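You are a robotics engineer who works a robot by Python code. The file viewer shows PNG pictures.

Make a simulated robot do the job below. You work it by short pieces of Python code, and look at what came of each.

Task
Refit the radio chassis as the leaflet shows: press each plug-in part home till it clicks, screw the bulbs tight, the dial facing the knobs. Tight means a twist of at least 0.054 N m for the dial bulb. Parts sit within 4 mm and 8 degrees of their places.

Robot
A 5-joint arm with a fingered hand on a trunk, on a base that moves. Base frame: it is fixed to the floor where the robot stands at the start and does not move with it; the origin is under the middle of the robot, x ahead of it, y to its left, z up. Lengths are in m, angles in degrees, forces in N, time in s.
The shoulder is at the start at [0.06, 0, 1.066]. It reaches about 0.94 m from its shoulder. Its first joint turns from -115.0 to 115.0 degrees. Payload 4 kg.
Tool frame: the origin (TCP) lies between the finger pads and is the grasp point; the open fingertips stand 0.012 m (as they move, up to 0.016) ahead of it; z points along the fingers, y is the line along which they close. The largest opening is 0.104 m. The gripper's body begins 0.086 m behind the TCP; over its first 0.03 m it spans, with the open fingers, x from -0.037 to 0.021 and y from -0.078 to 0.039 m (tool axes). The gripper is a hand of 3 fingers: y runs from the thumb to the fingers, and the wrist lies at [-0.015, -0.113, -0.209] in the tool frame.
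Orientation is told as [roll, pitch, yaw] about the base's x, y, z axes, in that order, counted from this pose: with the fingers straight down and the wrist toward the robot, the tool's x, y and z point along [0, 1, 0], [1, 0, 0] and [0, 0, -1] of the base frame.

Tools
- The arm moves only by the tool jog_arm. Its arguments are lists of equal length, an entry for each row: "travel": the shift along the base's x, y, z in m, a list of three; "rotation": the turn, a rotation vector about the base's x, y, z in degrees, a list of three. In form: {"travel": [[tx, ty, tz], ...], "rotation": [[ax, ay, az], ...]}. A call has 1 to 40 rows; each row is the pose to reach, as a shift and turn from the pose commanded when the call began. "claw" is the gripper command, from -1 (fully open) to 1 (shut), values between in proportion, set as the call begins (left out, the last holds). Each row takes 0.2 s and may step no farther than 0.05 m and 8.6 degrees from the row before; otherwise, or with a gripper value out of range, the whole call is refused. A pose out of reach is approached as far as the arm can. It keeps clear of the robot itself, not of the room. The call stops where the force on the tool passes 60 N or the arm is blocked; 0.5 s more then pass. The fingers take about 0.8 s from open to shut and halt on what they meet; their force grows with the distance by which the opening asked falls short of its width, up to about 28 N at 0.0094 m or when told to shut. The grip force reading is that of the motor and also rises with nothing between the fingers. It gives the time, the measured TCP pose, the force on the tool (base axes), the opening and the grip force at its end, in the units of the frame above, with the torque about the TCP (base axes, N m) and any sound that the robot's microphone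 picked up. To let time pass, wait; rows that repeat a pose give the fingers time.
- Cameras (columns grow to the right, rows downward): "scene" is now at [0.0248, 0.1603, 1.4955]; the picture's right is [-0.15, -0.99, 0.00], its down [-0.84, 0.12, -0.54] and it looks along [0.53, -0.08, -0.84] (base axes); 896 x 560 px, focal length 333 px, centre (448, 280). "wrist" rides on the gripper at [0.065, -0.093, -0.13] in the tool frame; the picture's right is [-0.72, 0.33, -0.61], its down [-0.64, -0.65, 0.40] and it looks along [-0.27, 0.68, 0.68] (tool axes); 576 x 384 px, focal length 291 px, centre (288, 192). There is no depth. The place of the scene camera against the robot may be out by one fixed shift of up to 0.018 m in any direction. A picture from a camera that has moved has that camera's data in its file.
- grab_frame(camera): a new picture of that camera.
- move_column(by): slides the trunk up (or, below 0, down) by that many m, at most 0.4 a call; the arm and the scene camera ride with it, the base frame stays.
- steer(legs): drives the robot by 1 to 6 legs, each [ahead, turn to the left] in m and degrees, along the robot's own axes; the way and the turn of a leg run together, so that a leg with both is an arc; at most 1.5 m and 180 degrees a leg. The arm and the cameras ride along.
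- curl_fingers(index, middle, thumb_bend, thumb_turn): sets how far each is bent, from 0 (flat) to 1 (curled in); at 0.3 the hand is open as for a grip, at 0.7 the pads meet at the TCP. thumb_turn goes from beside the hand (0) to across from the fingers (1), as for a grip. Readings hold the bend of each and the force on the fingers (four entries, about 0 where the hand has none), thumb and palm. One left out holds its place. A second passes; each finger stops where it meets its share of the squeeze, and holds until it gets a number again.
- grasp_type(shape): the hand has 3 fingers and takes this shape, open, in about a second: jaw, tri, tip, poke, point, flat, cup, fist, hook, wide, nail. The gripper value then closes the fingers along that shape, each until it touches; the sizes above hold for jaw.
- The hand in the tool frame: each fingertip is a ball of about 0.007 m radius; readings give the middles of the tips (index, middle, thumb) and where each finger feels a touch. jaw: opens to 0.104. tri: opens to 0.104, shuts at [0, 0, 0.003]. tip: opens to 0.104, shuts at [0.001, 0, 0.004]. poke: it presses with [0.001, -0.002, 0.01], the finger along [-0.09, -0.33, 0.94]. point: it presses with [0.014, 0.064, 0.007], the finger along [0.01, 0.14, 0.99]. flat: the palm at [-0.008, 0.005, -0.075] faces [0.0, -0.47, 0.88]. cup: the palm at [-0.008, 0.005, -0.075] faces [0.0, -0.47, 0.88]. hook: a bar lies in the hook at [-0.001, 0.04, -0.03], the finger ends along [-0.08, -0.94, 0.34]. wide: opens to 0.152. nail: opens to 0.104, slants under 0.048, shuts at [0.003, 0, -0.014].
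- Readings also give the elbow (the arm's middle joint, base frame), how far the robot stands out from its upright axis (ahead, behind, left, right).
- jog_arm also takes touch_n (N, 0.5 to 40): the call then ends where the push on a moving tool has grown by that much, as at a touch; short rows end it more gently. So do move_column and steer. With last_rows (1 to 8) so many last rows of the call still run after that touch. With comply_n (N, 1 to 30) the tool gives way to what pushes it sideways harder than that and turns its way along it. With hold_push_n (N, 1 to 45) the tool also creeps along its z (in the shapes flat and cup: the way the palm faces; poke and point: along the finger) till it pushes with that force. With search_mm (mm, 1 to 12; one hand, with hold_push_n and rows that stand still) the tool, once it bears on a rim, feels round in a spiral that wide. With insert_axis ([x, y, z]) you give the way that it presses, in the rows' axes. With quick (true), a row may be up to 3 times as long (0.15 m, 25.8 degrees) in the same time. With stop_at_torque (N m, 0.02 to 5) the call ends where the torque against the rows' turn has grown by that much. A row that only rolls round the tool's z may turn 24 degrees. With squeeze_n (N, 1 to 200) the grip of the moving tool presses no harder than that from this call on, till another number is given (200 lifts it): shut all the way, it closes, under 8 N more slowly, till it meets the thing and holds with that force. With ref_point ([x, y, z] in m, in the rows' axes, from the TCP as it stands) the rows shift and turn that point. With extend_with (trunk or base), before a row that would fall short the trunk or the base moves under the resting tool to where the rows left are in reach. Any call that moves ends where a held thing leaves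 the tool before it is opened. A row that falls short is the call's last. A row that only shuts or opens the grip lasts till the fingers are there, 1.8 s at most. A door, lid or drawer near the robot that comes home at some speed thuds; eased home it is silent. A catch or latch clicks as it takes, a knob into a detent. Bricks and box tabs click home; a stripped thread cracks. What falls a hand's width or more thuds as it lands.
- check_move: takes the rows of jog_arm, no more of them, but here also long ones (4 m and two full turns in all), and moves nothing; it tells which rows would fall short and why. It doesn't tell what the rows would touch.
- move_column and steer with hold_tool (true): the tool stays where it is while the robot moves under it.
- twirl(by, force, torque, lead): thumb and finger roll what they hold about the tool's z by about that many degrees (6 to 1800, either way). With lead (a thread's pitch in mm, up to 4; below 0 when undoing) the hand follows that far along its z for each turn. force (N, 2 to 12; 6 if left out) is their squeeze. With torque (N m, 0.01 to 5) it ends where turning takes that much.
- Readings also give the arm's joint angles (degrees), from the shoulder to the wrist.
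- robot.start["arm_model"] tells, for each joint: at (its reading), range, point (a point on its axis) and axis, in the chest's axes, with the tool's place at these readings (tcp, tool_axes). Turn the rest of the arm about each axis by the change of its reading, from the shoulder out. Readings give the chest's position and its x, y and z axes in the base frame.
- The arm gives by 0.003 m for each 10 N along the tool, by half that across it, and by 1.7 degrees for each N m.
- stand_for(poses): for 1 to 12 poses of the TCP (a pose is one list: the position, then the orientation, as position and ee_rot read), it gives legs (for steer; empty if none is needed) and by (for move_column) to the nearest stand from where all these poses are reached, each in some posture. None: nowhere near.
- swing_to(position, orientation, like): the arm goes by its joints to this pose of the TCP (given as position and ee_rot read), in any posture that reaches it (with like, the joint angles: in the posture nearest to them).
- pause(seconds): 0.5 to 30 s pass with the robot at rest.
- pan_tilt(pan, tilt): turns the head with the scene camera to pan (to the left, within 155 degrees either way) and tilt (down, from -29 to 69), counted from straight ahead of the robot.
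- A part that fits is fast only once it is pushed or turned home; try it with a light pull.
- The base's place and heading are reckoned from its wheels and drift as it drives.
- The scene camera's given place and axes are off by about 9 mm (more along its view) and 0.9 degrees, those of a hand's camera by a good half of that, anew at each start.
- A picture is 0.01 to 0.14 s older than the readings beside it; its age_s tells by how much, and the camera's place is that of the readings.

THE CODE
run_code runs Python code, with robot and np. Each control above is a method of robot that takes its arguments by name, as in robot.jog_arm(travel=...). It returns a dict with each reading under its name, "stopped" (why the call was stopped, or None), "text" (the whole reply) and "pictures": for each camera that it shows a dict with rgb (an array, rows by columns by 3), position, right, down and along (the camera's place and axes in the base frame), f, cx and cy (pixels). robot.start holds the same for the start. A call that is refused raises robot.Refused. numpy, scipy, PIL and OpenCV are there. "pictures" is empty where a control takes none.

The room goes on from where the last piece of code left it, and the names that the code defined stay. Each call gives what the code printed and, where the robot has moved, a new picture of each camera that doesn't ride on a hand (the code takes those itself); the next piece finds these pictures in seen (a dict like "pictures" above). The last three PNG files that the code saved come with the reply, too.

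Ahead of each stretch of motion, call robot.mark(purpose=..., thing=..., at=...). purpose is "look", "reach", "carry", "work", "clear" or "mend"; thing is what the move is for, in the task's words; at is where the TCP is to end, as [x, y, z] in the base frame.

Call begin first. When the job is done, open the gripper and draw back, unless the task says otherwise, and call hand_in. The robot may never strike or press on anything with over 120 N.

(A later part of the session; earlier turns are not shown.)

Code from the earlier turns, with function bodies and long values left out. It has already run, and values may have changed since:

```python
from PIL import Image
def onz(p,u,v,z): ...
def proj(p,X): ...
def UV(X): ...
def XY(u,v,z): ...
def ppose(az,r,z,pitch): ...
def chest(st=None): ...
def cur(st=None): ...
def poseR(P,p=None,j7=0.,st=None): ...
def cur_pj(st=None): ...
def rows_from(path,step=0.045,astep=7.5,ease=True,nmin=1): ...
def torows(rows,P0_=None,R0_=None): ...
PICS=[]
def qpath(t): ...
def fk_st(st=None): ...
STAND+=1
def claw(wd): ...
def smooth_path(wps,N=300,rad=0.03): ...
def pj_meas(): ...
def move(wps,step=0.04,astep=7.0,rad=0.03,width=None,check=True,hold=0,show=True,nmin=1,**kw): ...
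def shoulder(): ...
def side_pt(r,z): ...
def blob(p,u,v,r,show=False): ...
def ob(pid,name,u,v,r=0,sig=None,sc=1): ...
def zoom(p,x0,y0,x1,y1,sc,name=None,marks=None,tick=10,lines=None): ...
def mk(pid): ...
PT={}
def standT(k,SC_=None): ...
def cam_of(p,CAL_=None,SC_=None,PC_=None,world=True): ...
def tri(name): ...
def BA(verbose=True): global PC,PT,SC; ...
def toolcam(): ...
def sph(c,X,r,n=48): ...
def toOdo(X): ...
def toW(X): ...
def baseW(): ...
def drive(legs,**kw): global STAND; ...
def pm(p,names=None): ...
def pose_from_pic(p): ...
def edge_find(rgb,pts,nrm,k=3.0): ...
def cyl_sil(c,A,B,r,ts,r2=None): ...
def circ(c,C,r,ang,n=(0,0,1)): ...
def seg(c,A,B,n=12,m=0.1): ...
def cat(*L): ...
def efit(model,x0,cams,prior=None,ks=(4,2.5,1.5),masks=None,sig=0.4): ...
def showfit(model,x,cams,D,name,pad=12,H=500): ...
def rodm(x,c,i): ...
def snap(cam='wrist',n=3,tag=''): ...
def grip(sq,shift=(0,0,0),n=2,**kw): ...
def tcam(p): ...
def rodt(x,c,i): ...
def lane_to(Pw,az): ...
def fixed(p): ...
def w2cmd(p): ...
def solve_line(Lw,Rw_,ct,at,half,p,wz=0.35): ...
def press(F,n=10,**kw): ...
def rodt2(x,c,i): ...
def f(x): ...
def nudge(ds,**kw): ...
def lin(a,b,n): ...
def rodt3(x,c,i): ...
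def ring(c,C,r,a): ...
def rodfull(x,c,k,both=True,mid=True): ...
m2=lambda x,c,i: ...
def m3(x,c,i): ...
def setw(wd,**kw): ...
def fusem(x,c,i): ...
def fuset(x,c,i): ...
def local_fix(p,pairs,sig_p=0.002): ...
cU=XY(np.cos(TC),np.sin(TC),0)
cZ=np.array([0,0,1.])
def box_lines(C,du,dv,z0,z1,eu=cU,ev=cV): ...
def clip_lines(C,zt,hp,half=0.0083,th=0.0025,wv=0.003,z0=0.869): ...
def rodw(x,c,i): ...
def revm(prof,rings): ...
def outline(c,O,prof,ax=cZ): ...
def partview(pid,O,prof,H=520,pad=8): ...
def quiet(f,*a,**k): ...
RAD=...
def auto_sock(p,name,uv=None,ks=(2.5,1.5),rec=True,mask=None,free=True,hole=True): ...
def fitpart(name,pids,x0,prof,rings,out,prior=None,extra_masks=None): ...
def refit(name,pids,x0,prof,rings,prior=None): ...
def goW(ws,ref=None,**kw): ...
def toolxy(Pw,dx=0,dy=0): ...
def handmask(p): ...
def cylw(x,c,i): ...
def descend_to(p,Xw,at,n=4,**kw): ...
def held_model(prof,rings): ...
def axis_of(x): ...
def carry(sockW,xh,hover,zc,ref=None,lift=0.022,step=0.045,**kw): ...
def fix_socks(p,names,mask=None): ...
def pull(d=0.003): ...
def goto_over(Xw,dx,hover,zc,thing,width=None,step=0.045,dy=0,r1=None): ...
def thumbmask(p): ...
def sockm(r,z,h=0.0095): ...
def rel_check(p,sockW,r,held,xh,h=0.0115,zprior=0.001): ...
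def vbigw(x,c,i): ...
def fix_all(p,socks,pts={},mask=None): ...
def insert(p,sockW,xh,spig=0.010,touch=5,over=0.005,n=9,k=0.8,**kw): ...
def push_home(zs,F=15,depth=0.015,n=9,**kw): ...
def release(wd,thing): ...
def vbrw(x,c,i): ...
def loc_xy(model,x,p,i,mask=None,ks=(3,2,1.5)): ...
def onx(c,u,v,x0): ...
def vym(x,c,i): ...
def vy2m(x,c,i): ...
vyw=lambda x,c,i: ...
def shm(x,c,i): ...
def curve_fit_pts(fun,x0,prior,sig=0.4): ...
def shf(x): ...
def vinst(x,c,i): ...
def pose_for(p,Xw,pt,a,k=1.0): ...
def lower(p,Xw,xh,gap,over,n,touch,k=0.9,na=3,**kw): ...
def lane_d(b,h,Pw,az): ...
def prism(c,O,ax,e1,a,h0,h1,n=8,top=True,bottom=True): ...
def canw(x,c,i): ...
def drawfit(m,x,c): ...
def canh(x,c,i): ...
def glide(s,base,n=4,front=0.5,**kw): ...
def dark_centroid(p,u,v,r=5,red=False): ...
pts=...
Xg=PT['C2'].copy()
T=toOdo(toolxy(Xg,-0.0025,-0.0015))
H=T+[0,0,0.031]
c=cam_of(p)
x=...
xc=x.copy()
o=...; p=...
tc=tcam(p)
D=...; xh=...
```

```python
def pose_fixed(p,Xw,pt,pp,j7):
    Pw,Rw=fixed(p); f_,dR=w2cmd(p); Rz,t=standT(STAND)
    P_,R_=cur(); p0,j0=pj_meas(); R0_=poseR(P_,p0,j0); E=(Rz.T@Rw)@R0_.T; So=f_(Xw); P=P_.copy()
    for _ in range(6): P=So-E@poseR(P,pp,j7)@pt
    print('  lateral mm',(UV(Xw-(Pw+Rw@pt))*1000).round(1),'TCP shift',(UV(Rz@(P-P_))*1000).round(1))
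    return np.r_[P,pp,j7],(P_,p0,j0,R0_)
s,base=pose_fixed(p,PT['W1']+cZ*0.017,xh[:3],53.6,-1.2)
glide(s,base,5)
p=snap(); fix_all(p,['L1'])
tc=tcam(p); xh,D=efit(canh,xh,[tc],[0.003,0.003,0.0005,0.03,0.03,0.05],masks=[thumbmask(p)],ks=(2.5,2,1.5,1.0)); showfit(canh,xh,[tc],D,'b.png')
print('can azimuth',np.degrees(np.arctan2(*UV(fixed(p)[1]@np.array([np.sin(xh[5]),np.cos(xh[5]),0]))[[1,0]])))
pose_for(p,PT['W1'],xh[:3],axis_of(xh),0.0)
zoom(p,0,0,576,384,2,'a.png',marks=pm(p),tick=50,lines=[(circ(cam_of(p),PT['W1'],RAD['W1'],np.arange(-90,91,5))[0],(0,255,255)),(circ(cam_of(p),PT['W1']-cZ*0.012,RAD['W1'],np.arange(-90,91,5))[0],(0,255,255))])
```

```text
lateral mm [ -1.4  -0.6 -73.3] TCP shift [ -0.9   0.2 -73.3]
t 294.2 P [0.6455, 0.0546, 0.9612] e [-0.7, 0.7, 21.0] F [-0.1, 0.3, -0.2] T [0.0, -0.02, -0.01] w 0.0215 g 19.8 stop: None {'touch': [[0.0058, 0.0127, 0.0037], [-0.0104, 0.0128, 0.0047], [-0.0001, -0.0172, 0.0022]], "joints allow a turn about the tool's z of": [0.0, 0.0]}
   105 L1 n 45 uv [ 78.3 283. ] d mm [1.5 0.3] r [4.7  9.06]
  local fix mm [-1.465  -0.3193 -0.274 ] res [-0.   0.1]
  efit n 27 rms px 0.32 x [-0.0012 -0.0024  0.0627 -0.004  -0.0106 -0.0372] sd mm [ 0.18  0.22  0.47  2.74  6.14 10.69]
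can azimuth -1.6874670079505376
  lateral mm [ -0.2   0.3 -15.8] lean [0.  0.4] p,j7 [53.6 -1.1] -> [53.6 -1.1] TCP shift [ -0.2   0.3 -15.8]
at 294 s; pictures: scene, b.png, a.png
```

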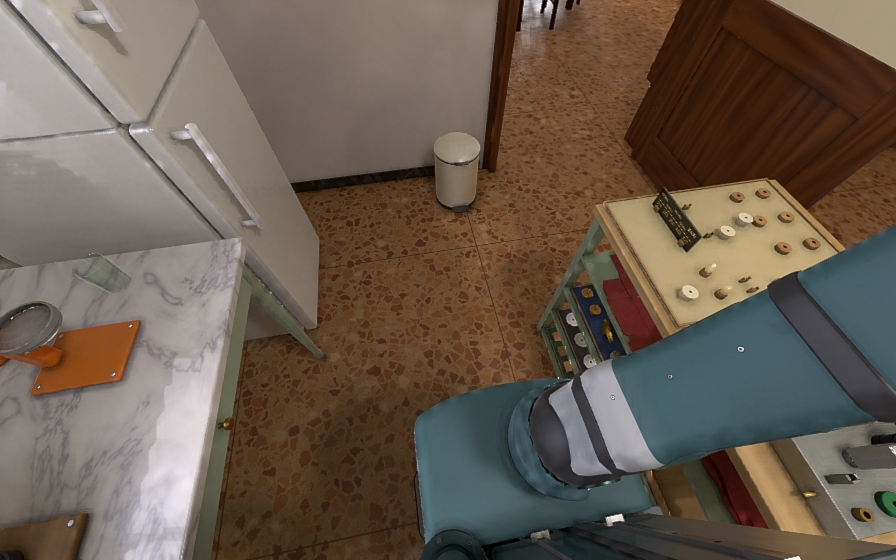

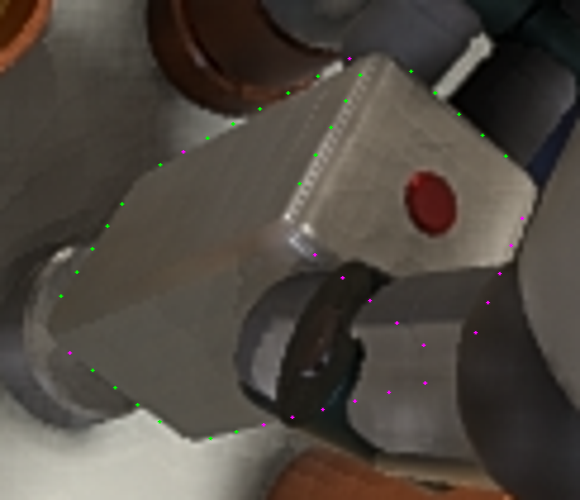

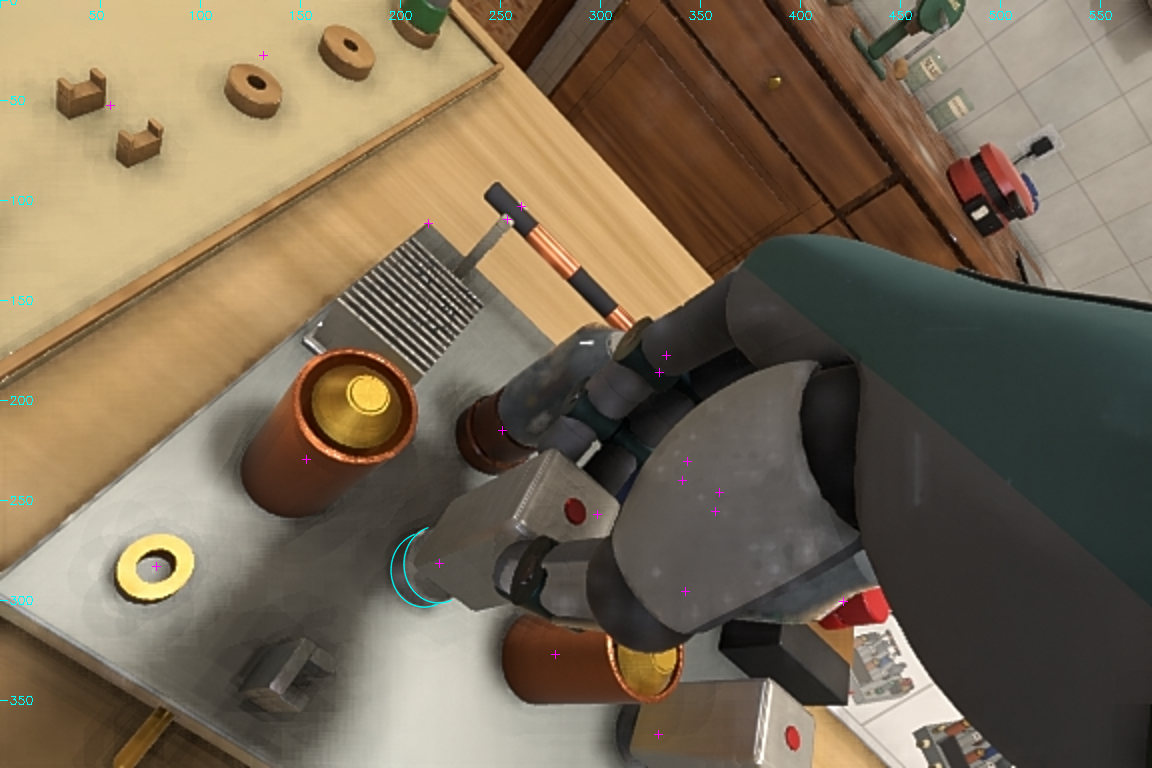

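```python
robot.mark(purpose='work',thing='square can',at=(cur()[0]-[0,0,0.017]).tolist())
zs,o=insert(p,PT['W1'],xh,k=0.0,over=0.007)
if not o.get('heard') and cur()[0][2]-zs<0.0065:
    o=push_home(zs,14,0.014)
p=snap(); zoom(p,170,190,370,330,5,'a.png')
tc=tcam(p); x,D=efit(canh,xh,[tc],[0.003,0.003,0.002,0.03,0.03,0.05],masks=[thumbmask(p)],ks=(2.5,2,1.5,1.0))
print('can azimuth',np.degrees(np.arctan2(*UV(fixed(p)[1]@np.array([np.sin(x[5]),np.cos(x[5]),0]))[[1,0]])))
```

```text
tip lateral mm [-0.2  0.3] down -15.8 lean [0.  0.4] p,j7 [53.6 -1.1]
t 296.8 P [0.6444, 0.0558, 0.9456] e [-0.6, 0.7, 21.0] F [-0.3, -0.2, 2.1] T [0.02, 0.01, 0.02] w 0.0219 g 20.5 stop: stopped in row 11: the force on the tool changed by as much as was asked; the commanded pose now lies on the row's line, as far along as the tool got {'touch': [[0.0064, 0.0136, 0.0033], [-0.0115, 0.012, 0.005], [0.0006, -0.0164, 0.0037]], "joints allow a turn about the tool's z of": [0.0, 0.0], 'heard': 'snap', 'stopped in row 11': "the force on the tool changed by as much as was asked; the commanded pose now lies on the row's line, as far along as the tool got"}
  left to seat mm 0.6 [10.7, 9.2, 0.0, 0.0, 20.0, 0.1] HEARD snap
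  efit n 30 rms px 0.28 x [-0.0012 -0.0027  0.0624  0.0016 -0.0085 -0.0966] sd mm [0.26 0.29 0.88 3.23 9.14 9.5 ]
can azimuth -5.007553900278677
at 297 s; pictures: scene, a.png
```

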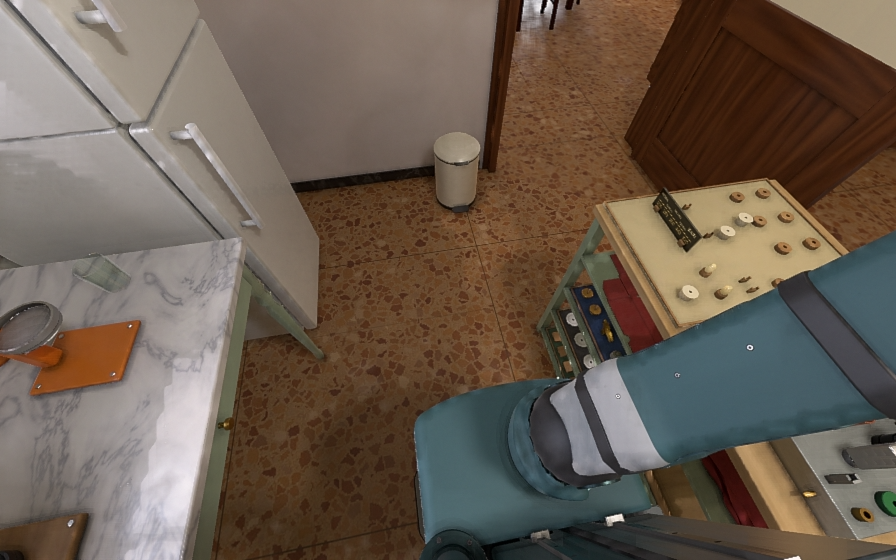

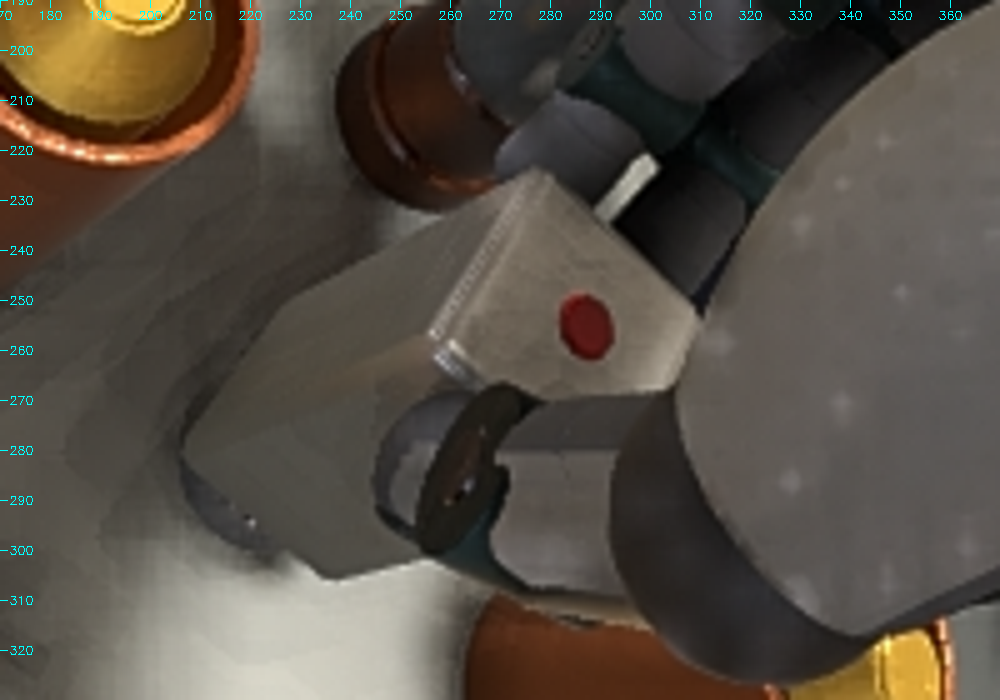

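```python
fix_all(p,['L1']); c=cam_of(p)
zoom(p,245,215,325,275,12,'a.png',tick=10)
zoom(p,310,320,450,384,8,'b.png',tick=10)
def az(a,b,z): d=UV(onz(c,*b,z)-onz(c,*a,z)); return np.degrees(np.arctan2(d[1],d[0])),np.hypot(d[0],d[1])
print(az((255.8,256),(275,226),0.948),az((280,224.5),(310,251.5),0.948))
print(np.degrees(np.arctan2(*UV(cU)[[1,0]])), UV(PT['W2']-PT['W1']),UV(PT['G']-PT['Y1']))
```

```text
106 L1 n 45 uv [ 82.6 277.9] d mm [-0.1 -0.7] r [4.68 9.06]
  local fix mm [0.0676 0.6404 0.0378] res [-0. -0.]
(np.float64(-4.622152065136218), np.float64(0.023046409335994816)) (np.float64(-91.37860511704716), np.float64(0.025629849157917207))
-1.4500000000000004 [-0.0036 -0.1236  0.0002] [-0.0031 -0.2494 -0.0001]
at 297 s; pictures: a.png, b.png
```

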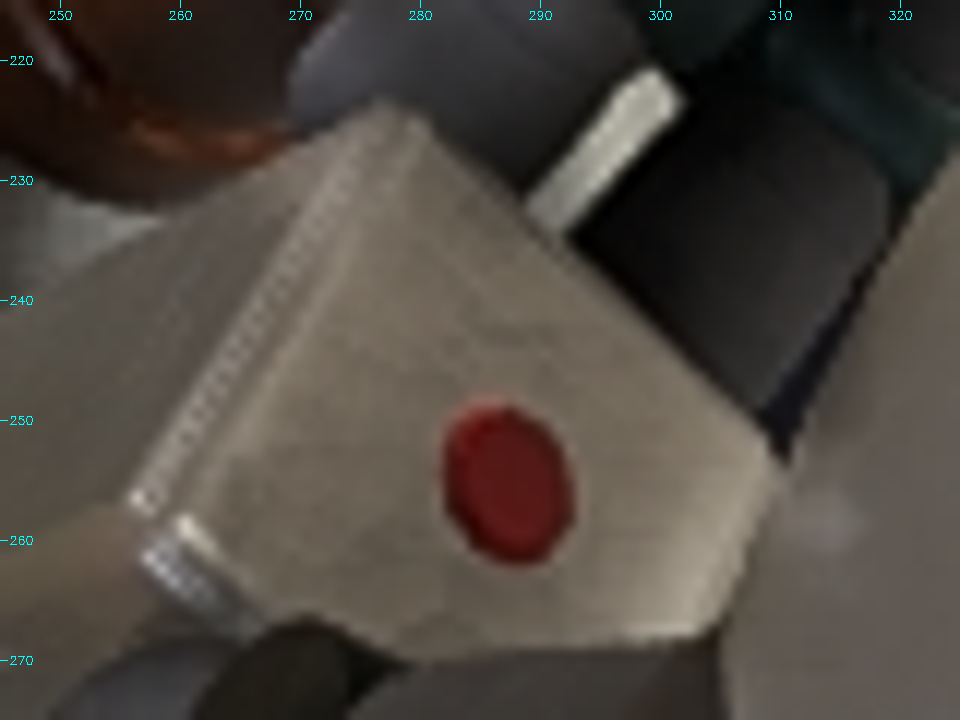

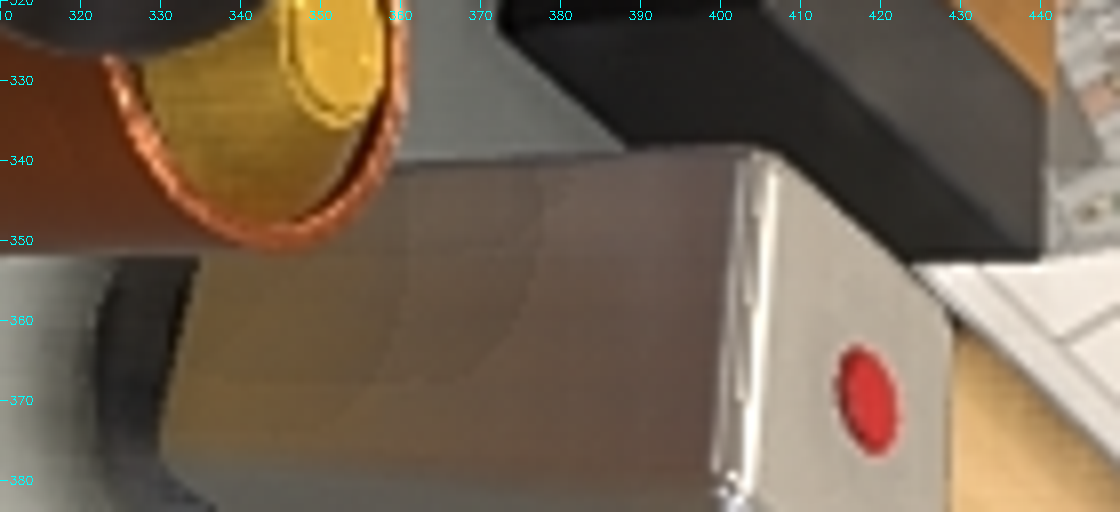

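```python
release(0.038,'square can')
P_,R_=cur(); Xg=PT['eye'].copy(); Xg[2]=0.903
robot.mark(purpose='reach',thing='green-topped valve',at=toOdo(Xg).tolist())
o=move([[P_[0],P_[1],1.008]],step=0.025)
drive([[0.14,0],[0.078,-33]])
p=snap(); zoom(p,0,0,576,384,2,'a.png',marks=pm(p),tick=50)
```

```text
t 298.1 P [0.6444, 0.0556, 0.9453] e [-0.6, 0.7, 21.0] F [0.1, 0.1, 0.9] T [0.02, 0.03, 0.01] w 0.0372 g 0.0 stop: None {'mean force': [0.07, -0.13, 0.35], "joints allow a turn about the tool's z of": [0.0, 0.0]}
t 299.4 P [0.6445, 0.0559, 1.0081] e [-0.2, 0.1, 20.5] F [0.0, -0.1, 0.1] T [-0.06, -0.02, -0.01] w 0.0376 g 0.1 stop: None {"joints allow a turn about the tool's z of": [0.0, 0.0]}
   err mm [0.1 0.3 0.1] rot [-0.23  0.03  0.44]
t 302.5 P [0.6563, -0.0254, 1.0086] e [0.0, 0.1, -13.6] F [1.1, 0.5, -0.1] T [0.02, 0.0, 0.0] w 0.0376 g 0.1 stop: None 
   base [ 0.1449 -0.0455  1.0636] 54.64384275140359
at 302 s; pictures: scene, a.png
```

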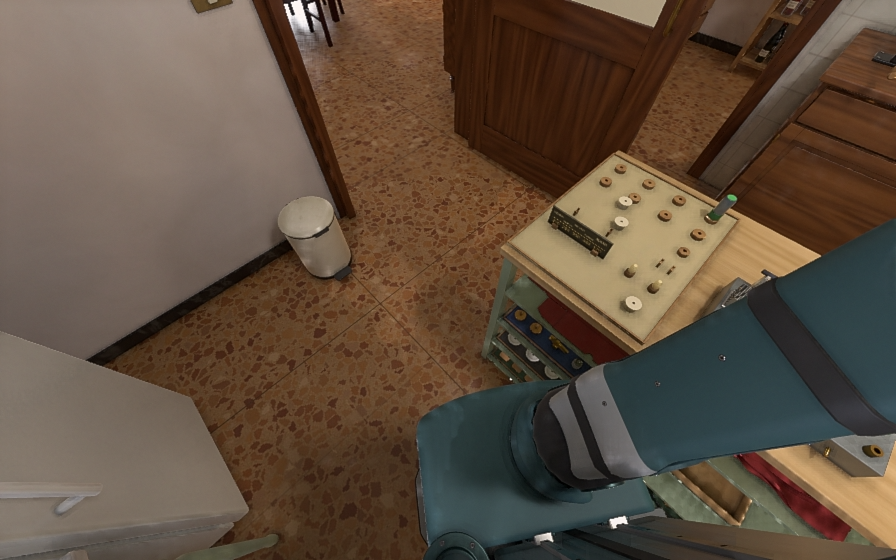

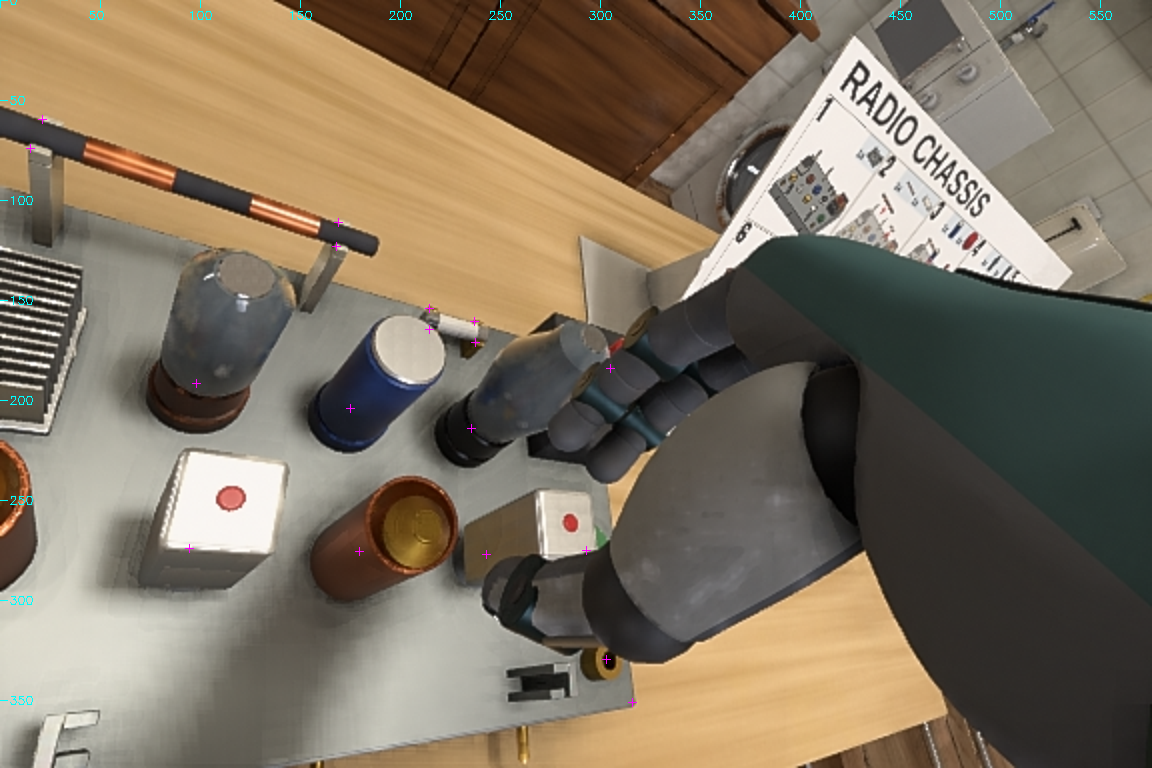

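```python
auto_sock(p,'L2',uv=(304,330),ks=(2.5,1.5),free=False)
ob(p['id'],'pLn',20.7,75.0,sig=0.8); ob(p['id'],'pRn',170.3,124.2,sig=0.8); ob(p['id'],'cFR',317.5,352.3,sig=0.9)
PT['D1']=PT['W1']+cZ*0.0685; PT['D2']=PT['W2']+cZ*0.0685
def dot(pid,name,r=7):
    q=PICS[pid]; u=proj(cam_of(q),PT[name]); 
    for _ in range(2): u=dark_centroid(q,u[0],u[1],r,True)
    ob(pid,name,*u,sig=0.4); print(pid,name,u.round(1),(u-proj(cam_of(q),PT[name])).round(1)); return u
dot(p['id'],'D1',10); dot(p['id'],'D2'); dot(104,'D2'); dot(105,'D2',8); dot(106,'D2',8); dot(106,'D1',9)
BA(False); print(baseW(),UV(PT['D1']),UV(PT['D2']),UV(PT['W1']),UV(PT['W2']))
c=cam_of(p); ims=[]
for n in('W1','W2'):
    z=PT[n][2]
    x,D=efit(canw,np.r_[UV(PT[n])[:2],-0.04,0.0141,z+0.002,z+0.0655],[c],[0.002,0.002,0.1,0.0002,0.001,0.001],masks=[handmask(p)],ks=(2.5,2,1.2)); ims.append(showfit(canw,x,[c],D,None)); print(np.degrees(x[2]))
Image.fromarray(np.hstack(ims)).save('b.png')
```

```text
107 L2 n 0 uv [304. 330.] d mm [-0.4 -0.6] r [4.42 8.87]
107 D1 [115.6 249.1] [2.4 0.4]
107 D2 [285.4 261.6] [0.3 1.1]
104 D2 [326.2 367.2] [-0.6  0.1]
105 D2 [396.7 369.2] [-2.  -0.2]
106 D2 [418.9 370.2] [-1.6 -0.6]
106 D1 [287.1 255.1] [-1.8 -0. ]
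(array([ 0.1439, -0.0466,  1.0636]), np.float64(54.9813522602068)) [ 0.6172 -0.1874  0.9495] [ 0.6135 -0.3106  0.9501] [ 0.6172 -0.1877  0.882 ] [ 0.6137 -0.3114  0.8822]
  efit n 46 rms px 0.31 x [ 0.616  -0.1866 -0.0727  0.0138  0.8831  0.9482] sd mm [0.2  0.11 6.35 0.07 0.86 0.72]
-4.16412201695963
  efit n 27 rms px 0.27 x [ 0.6132 -0.3105  0.025   0.0144  0.8849  0.947 ] sd mm [ 0.23  0.47 14.66  0.12  0.79  0.61]
1.4336826172965589
at 302 s; pictures: b.png
```

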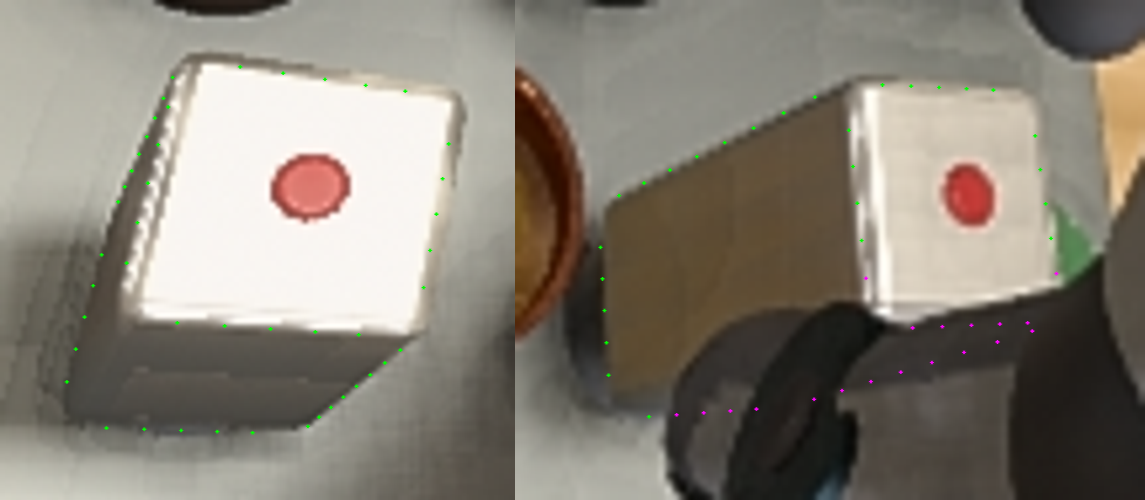

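```python
Xg=PT['eye'].copy(); Xg[2]=0.901; T=toOdo(toolxy(Xg,-0.0025,-0.001)); P_,R_=cur()
robot.mark(purpose='reach',thing='green-topped valve',at=T.tolist())
H=T+[0,0,0.034]
M=P_+(H-P_)*0.55; M[2]=1.008
o=move([M,[H[0],H[1],0.965],H],rad=[0.08,0.02],step=0.045,width=0.042)
p=snap(); c=cam_of(p)
zoom(p,0,0,576,384,2,'a.png',marks=pm(p),tick=50)
zoom(p,185,225,305,315,8,'b.png',marks=pm(p),tick=10)
```

```text
t 305.5 P [0.8783, 0.3584, 0.9367] e [0.1, 0.0, 20.2] F [0.0, 0.1, 0.9] T [0.01, 0.0, -0.01] w 0.0407 g 0.1 stop: None {"joints allow a turn about the tool's z of": [0.0, 0.0]}
   err mm [1.6 1.2 1.7] rot [ 0.09  0.03 -0.12]
at 305 s; pictures: scene, a.png, b.png
```

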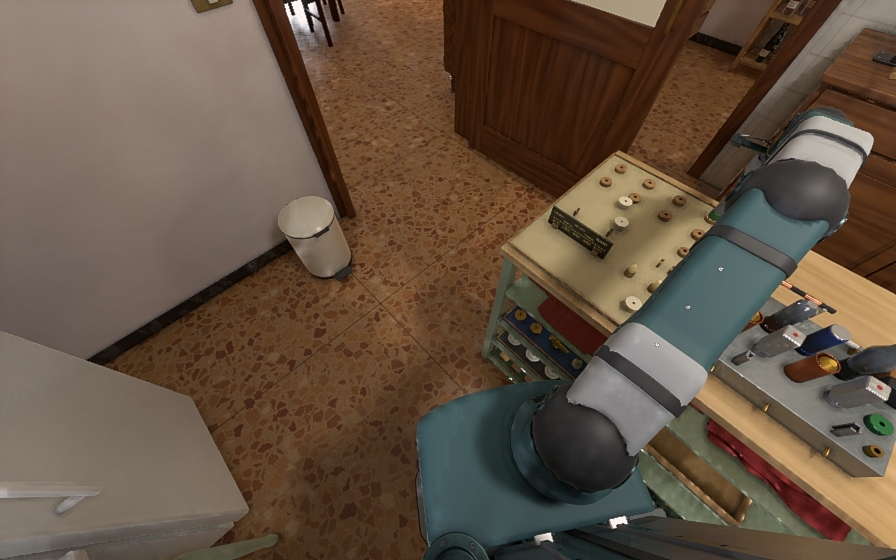

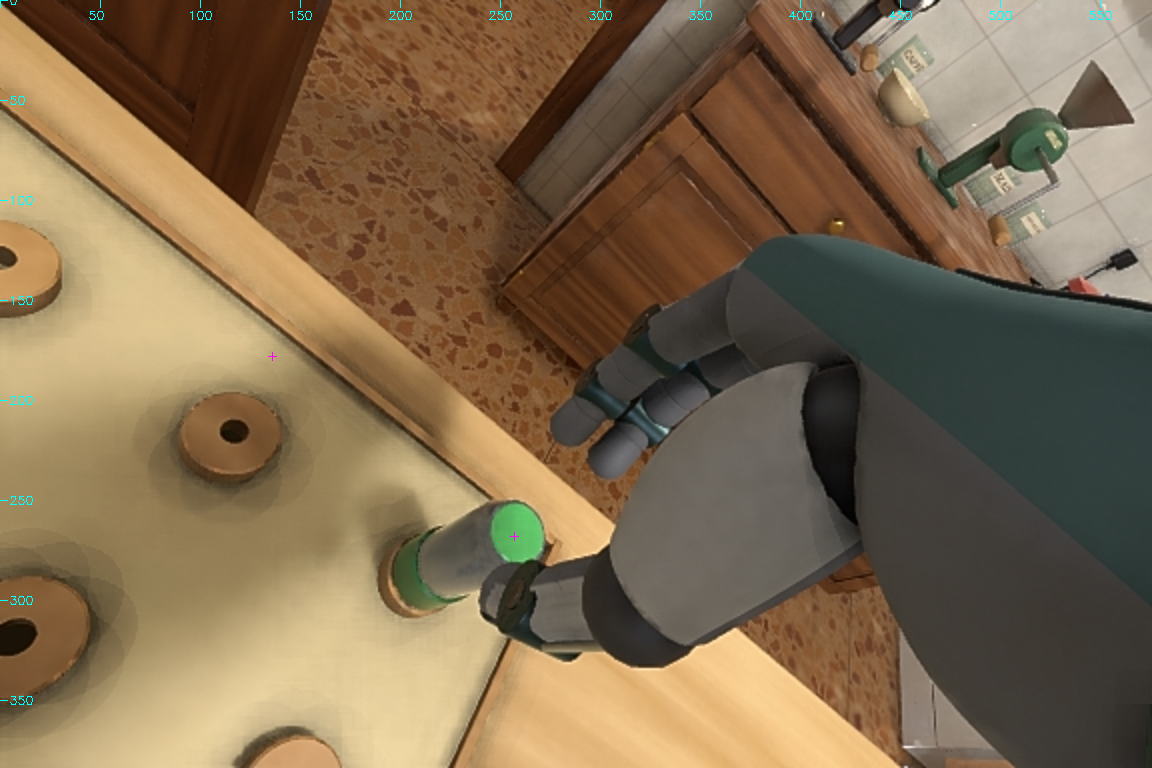

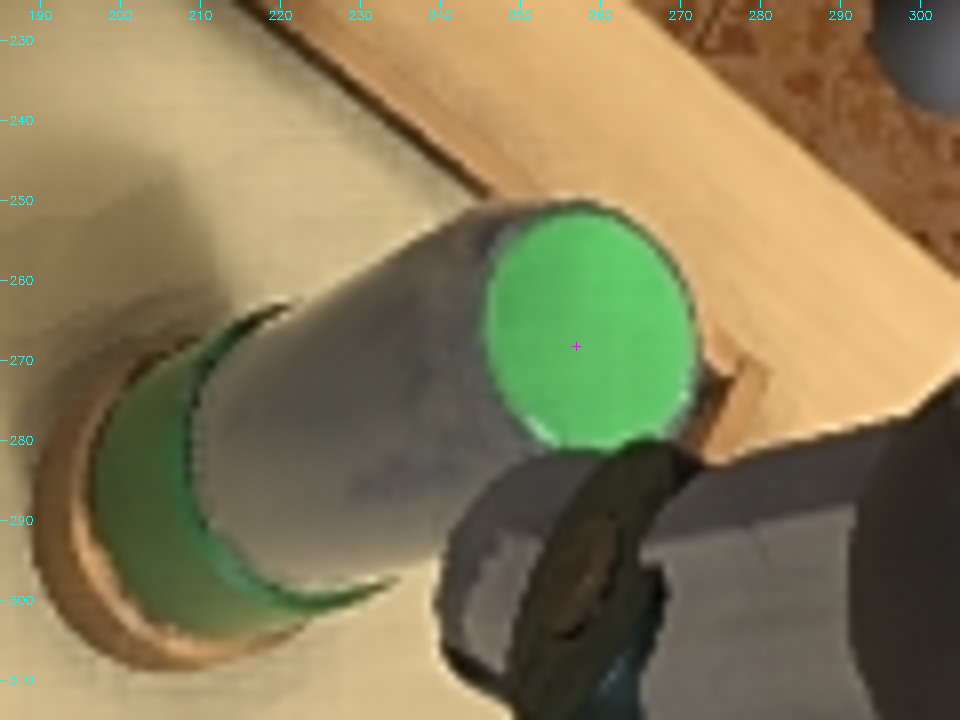

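```python
def eyem(x,c,i):
    O=XY(x[2*i],x[2*i+1],0); zb,zk,zs,zt,rb,rg,rt=x[-7:]
    return cat(cyl_sil(c,O+cZ*(zk+0.008),O+cZ*zs,rg,np.linspace(0.05,0.9,10)),cyl_sil(c,O+cZ*(zb+0.008),O+cZ*zk,rb,np.linspace(0.1,0.9,4)),circ(c,O+cZ*zb,rb,np.arange(-60,61,10)),circ(c,O+cZ*zk,rg,np.arange(-60,61,10)),circ(c,O+cZ*zt,rt,np.arange(0,360,20)),circ(c,O+cZ*0.8268,0.0162,np.arange(-60,61,10)))
ids=[p['id'],71,104]; pp=[PICS[i] for i in ids]; cs=[cam_of(q) for q in pp]; e=UV(PT['eye'])[:2]
x,D=efit(eyem,np.r_[e+[0.001,-0.0003],e,e,0.8388,0.859,0.902,0.909,0.0138,0.012,0.0088],cs,[0.002]*6+[0.0007,0.002,0.0005,0.001,0.001,0.001,0.001],masks=[handmask(q) for q in pp],ks=(3,2,1.5,1.0)); showfit(eyem,x,cs,D,'a.png',H=420); EY=x
```

```text
efit n 211 rms px 0.28 x [0.9443 0.016  0.9439 0.0148 0.9449 0.0181 0.8383 0.8587 0.902  0.9075 0.0144 0.013  0.0104] sd mm [0.08 0.07 0.17 0.24 0.22 0.11 0.24 0.21 0.5  0.15 0.08 0.06 0.08]
at 305 s; pictures: a.png
```

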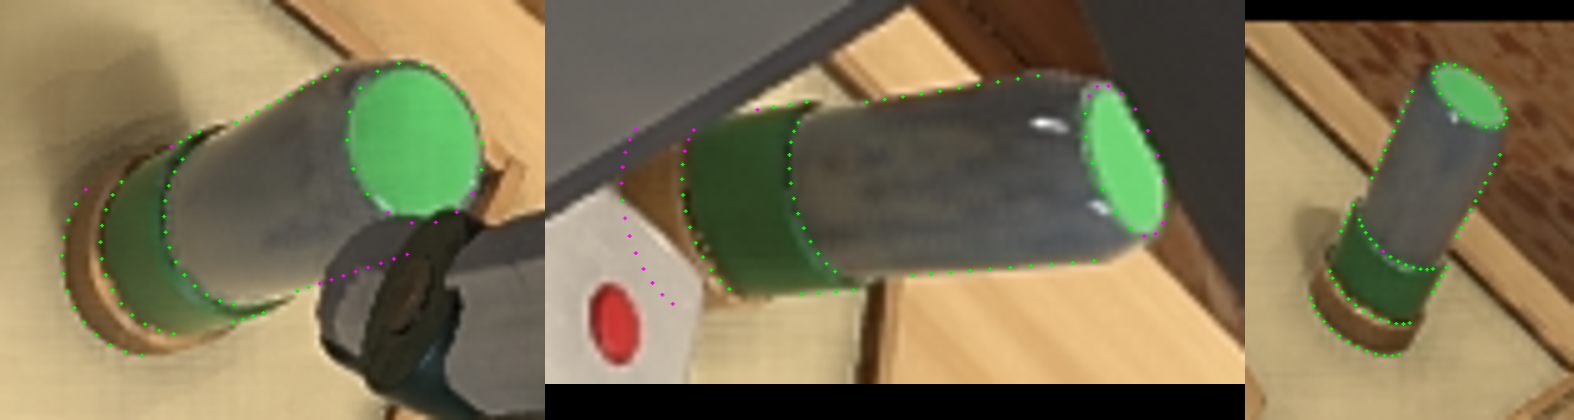

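```python
descend_to(p,XY(EY[0],EY[1],0.891),(-0.0025,-0.001,0.0035))
o=grip(18,n=1)
if o['grip_force']<5: o=grip(18,n=1)
p=snap(); tc=tcam(p)
zb,zk,zs_,zt,rb,rg,rt=EY[-7:]
eyh=held_model([(zk-zb+0.006,0.060,rg,rg,10),(0.006,zk-zb,rb,rb,4)],[(0.0,rb,np.arange(-60,61,10)),(zk-zb,rg,np.arange(-60,61,10)),(zt-zb,rt,np.arange(0,360,20))])
xh,D=efit(eyh,[-0.0025,-0.001,0.056,0,0],[tc],[0.003,0.003,0.001,0.03,0.03],masks=[thumbmask(p)],ks=(3,2,1.5,1.0)); print(fixed(p)[0][2]-zb)
showfit(eyh,xh,[tc],D,'b.png')
if o['grip_force']>8 and 0.014<o['width']<0.028 and abs(xh[0]+0.003)<0.003:
    T=toOdo(toolxy(PT['G'],xh[0],xh[1])+[0,0,xh[2]])
    robot.mark(purpose='carry',thing='green-topped valve',at=T.tolist())
    carry(PT['G'],xh,0.019,1.075)
    p=snap(); tc=tcam(p)
    xh,D=efit(eyh,xh,[tc],[0.003,0.003,0.001,0.03,0.03],masks=[thumbmask(p)],ks=(2.5,2,1.5,1.0))
    showfit(eyh,xh,[tc],D,'c.png')
zoom(p,0,0,576,384,2,'a.png',marks=pm(p),tick=50)
```

```text
go mm [  1.   -1.2 -42. ]
t 306.7 P [0.8783, 0.3573, 0.8937] e [0.0, 0.0, 20.2] F [0.0, -0.6, 0.0] T [0.01, 0.0, 0.01] w 0.0407 g 0.0 stop: None {"joints allow a turn about the tool's z of": [0.0, 0.0]}
t 308.0 P [0.8785, 0.3575, 0.8936] e [0.0, -0.1, 20.2] F [-0.1, 0.2, -0.5] T [-0.01, 0.0, -0.01] w 0.0212 g 12.1 stop: None {'mean force': [-0.05, 0.05, -0.05], 'touch': [[0.0044, 0.0123, 0.0023], [-0.0086, 0.0131, 0.0037], [-0.0005, -0.0118, 0.0031]], "joints allow a turn about the tool's z of": [0.0, 0.0]}
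   fingers [8.3, 5.2, 0.0, 0.1, 13.5, 0.0] [[0.0072, 0.0154, 0.0032], [-0.0107, 0.0178, 0.0036], [0.0, -0.0175, 0.0021]] {'touch': [[0.0044, 0.0123, 0.0023], [-0.0086, 0.0131, 0.0037], [-0.0005, -0.0118, 0.0031]]}
  efit n 48 rms px 0.35 x [-0.0021 -0.0008  0.0566 -0.0213  0.0756] sd mm [0.23 0.3  0.77 3.64 6.21]
0.054392089620155515
t 309.1 P [0.8787, 0.3583, 0.9153] e [0.1, 0.0, 20.2] F [-0.6, 0.2, -0.6] T [-0.01, -0.02, 0.01] w 0.0213 g 13.0 stop: None {'touch': [[0.0042, 0.0124, 0.0029], [-0.0091, 0.0129, 0.0032], [-0.0011, -0.0118, 0.0032]], "joints allow a turn about the tool's z of": [0.0, 0.0]}
t 313.3 P [0.7063, -0.1283, 0.9562] e [-0.3, 0.1, -22.0] F [1.3, 0.1, -0.7] T [0.01, 0.02, 0.02] w 0.0194 g 12.3 stop: None {'touch': [[0.0047, 0.012, 0.0031], [-0.0092, 0.0124, 0.0028], [-0.0003, -0.0124, 0.0024]], "joints allow a turn about the tool's z of": [0.0, 0.0]}
   err mm [-1.4 -3.5 -1.5] rot [-0.25  0.2  -0.03]
  efit n 39 rms px 0.28 x [-0.0031  0.0012  0.0567 -0.0074  0.0234] sd mm [0.23 0.29 0.73 3.62 6.46]
at 313 s; pictures: scene, b.png, c.png, a.png
```

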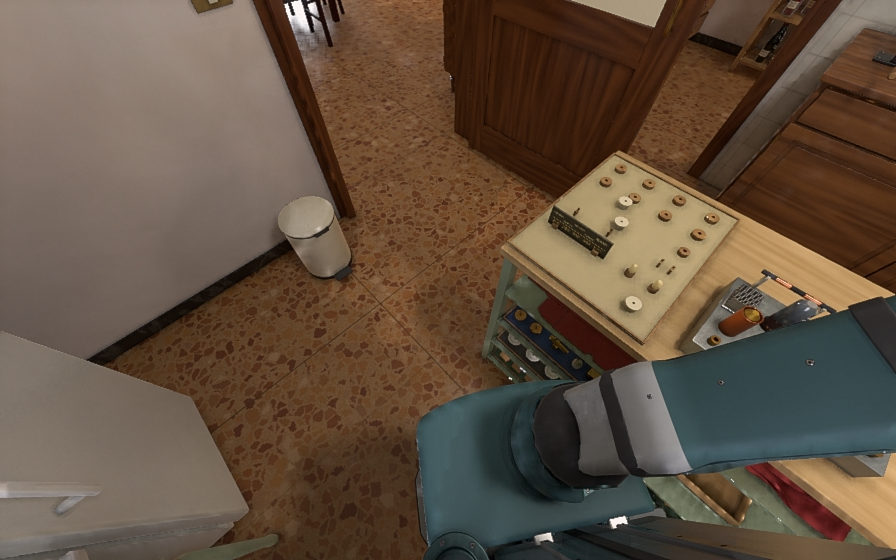

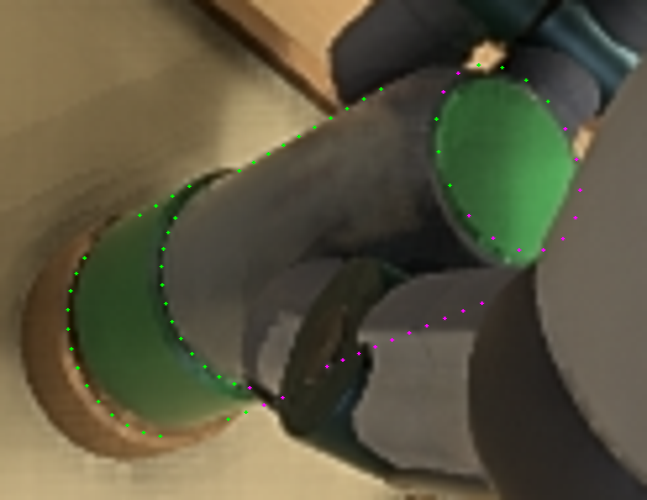

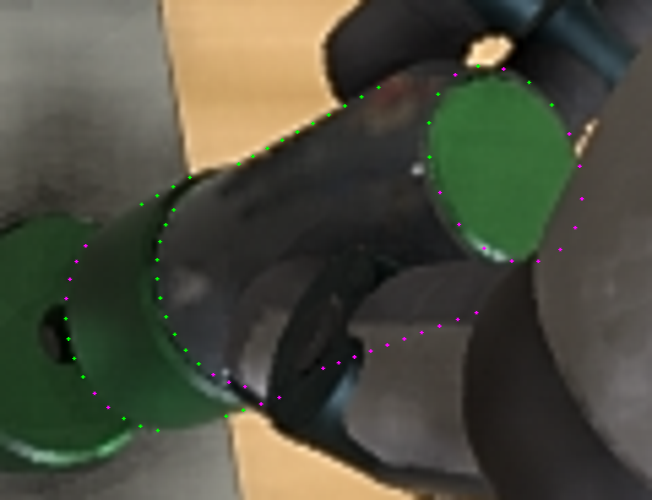

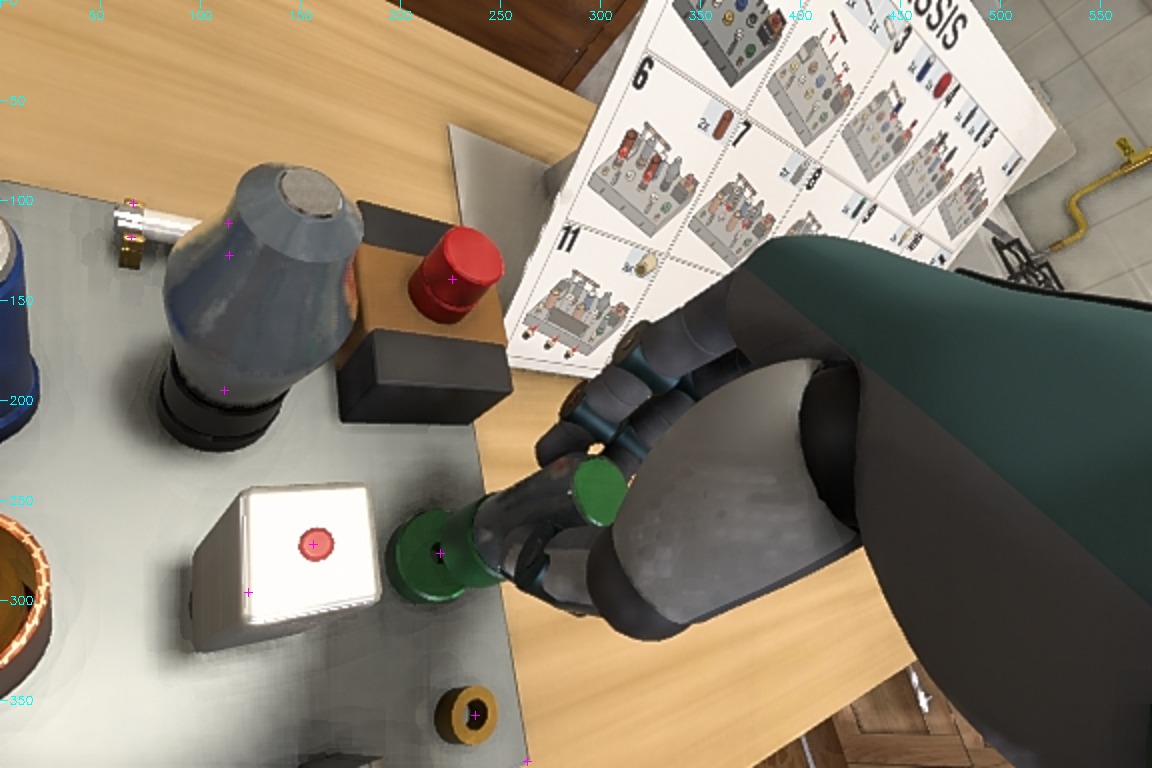

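```python
q=dict(p); q['rgb']=(255*(p['rgb']/255.)**0.55).astype(np.uint8)
zoom(q,185,220,325,312,8,'a.png',tick=10)
u=dot(p['id'],'D2',11); qL,x_=auto_sock(p,'L2',uv=(237.7,357.5),ks=(2.5,1.5),free=False)
local_fix(p,[(PT['D2'],u),(PT['L2'],qL)],0.0015)
```

```text
110 D2 [158.3 272.3] [1.5 0.1]
   110 L2 n 42 uv [238.  357.3] d mm [ 0.1 -0.4] r [4.56 8.83]
  local fix mm [0.0348 0.755  0.5127] res [-0.1 -0.   0.1  0. ]
at 313 s; pictures: a.png
```

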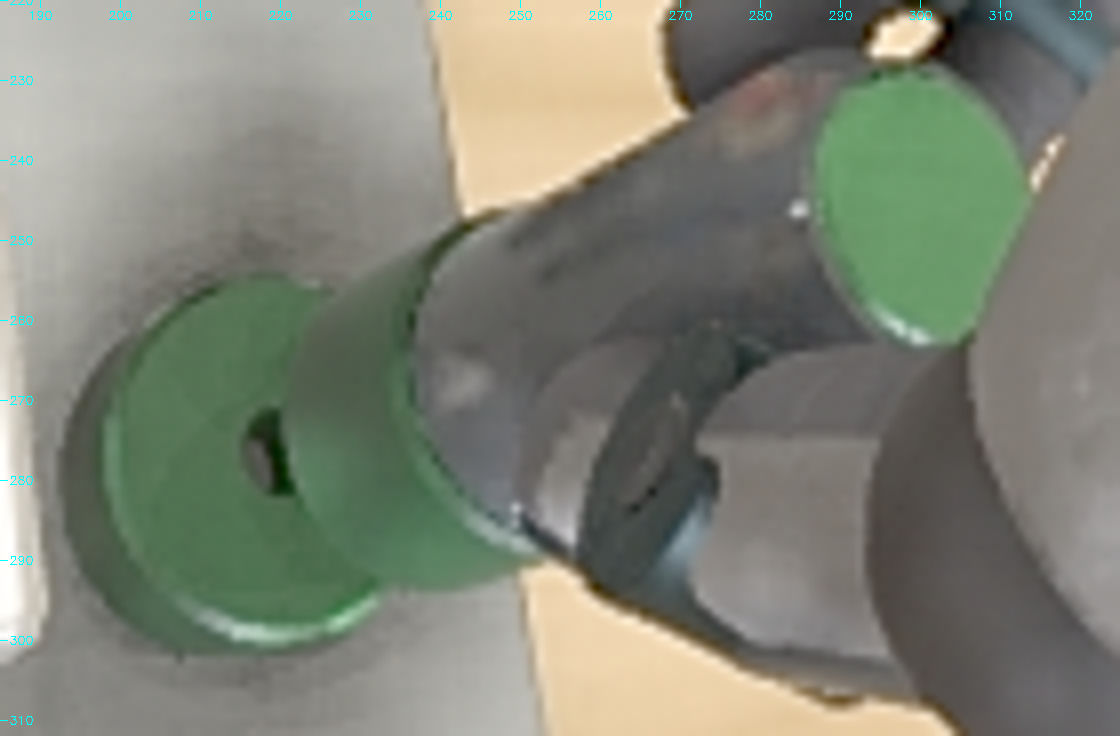

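```python
ph=PICS[108]; ch_=dict(cam_of(ph)); im=ph['rgb'].astype(float); g=np.clip(60+2.0*(im[...,1]-im[...,0]),0,255).astype(np.uint8); ch_['rgb']=np.dstack([g]*3)
mm=lambda x,c,i: circ(c,XY(EY[0],EY[1],0)+cZ*x[0],x[1],np.arange(0,360,15))
xt,D=efit(mm,[0.9075,0.010],[ch_],[0.002,0.002],masks=[handmask(ph)],ks=(2,1.5)); zt2,rt2=xt
TOP=[(287,241),(288,235),(292,230),(298,228.3),(304,230.3),(309.5,235.5),(313.5,243),(289,250),(293,257.5),(303,263)]
BOT=[(220.8,271),(222,263.5),(225,258),(222.5,281),(227,289),(233,293),(241,293.7)]
MID=[(237,262),(238.5,254.5),(242,249),(237.7,271),(241,279),(247,284.5)]; SI=[(252,245),(260,240.7),(270,235.2)]
def eyf(x):
    a=axis_of(x); A=x[:3]; an=np.arange(0,361,1.); t=np.linspace(-0.1,1.1,200); s=cyl_sil(tc,A,A+a*0.06,rg,t)[0]; s1=s[:200] if s[:200,1].mean()<s[200:,1].mean() else s[200:]
    return [(circ(tc,A+a*(zt2-zb),rt2,an,a)[0],TOP),(circ(tc,A,rb,an,a)[0],BOT),(circ(tc,A+a*(zk-zb),rg,an,a)[0],MID),(s1,SI)]
x=curve_fit_pts(eyf,[-0.0025,0.0,0.0555,0,0],[0.003,0.003,0.0015,0.05,0.05]); xh=x
c=cam_of(p)
SK=[(198,278),(200,267),(205,259.5),(212,255),(219,254),(200,288),(206,296),(218,301),(228,298.5)]; SB=[(193,280),(195,270),(195,290),(201,298.5),(208,302)]; HO=[(215.3,276),(217,272),(217,280.3),(220,282)]
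an=np.arange(0,361,1.)
skf=lambda y:[(circ(c,np.r_[y[:2],PT['G'][2]],RAD['G'],an)[0],SK),(circ(c,np.r_[y[:2],PT['G'][2]]-cZ*0.012,RAD['G'],an)[0],SB),(circ(c,np.r_[y[:2],PT['G'][2]],0.0042,an)[0],HO)]
y=curve_fit_pts(skf,PT['G'][:2],[0.003,0.003]); S_=np.r_[y,PT['G'][2]]; print(UV(S_-PT['G'])*1000)
zoom(q,185,220,325,312,8,'a.png',tick=10,lines=[(L,(0,255,255)) for L,_ in eyf(x)+skf(y)])
pose_for(p,S_,xh[:3],axis_of(xh),0.8)
```

```text
efit n 19 rms px 0.08 x [0.9071 0.01  ] sd mm [0.13 0.07]
  fit [-0.0024  0.0009  0.0551 -0.0083  0.0095] sd [0.0002 0.0003 0.0007 0.0034 0.0046] res px [-0.1  0.  -0.2 -0.2 -0.1 -0.1  0.  -0.4  0.1 -0.4 -0.8 -0.4  0.  -0.7  0.2  0.2 -0.2 -0.1  0.6  1.3  0.   0.6  0.6  0.2  0.1 -0. ]
  fit [ 0.7083 -0.1341] sd [0.0001 0.0001] res px [ 0.5  0.5  0.7  0.8  0.7  1.   1.1  1.   0.5 -0.9 -0.5 -0.8 -0.1  0.1 -0.6 -0.1 -0.8 -0.4]
[0.0386 0.7131 0.    ]
  lateral mm [  2.    4.4 -20. ] lean [ 0.2 -0.6] p,j7 [53.  -0.4] -> [52.6 -0.8] TCP shift [  1.8   4.9 -20.1]
at 313 s; pictures: a.png
```

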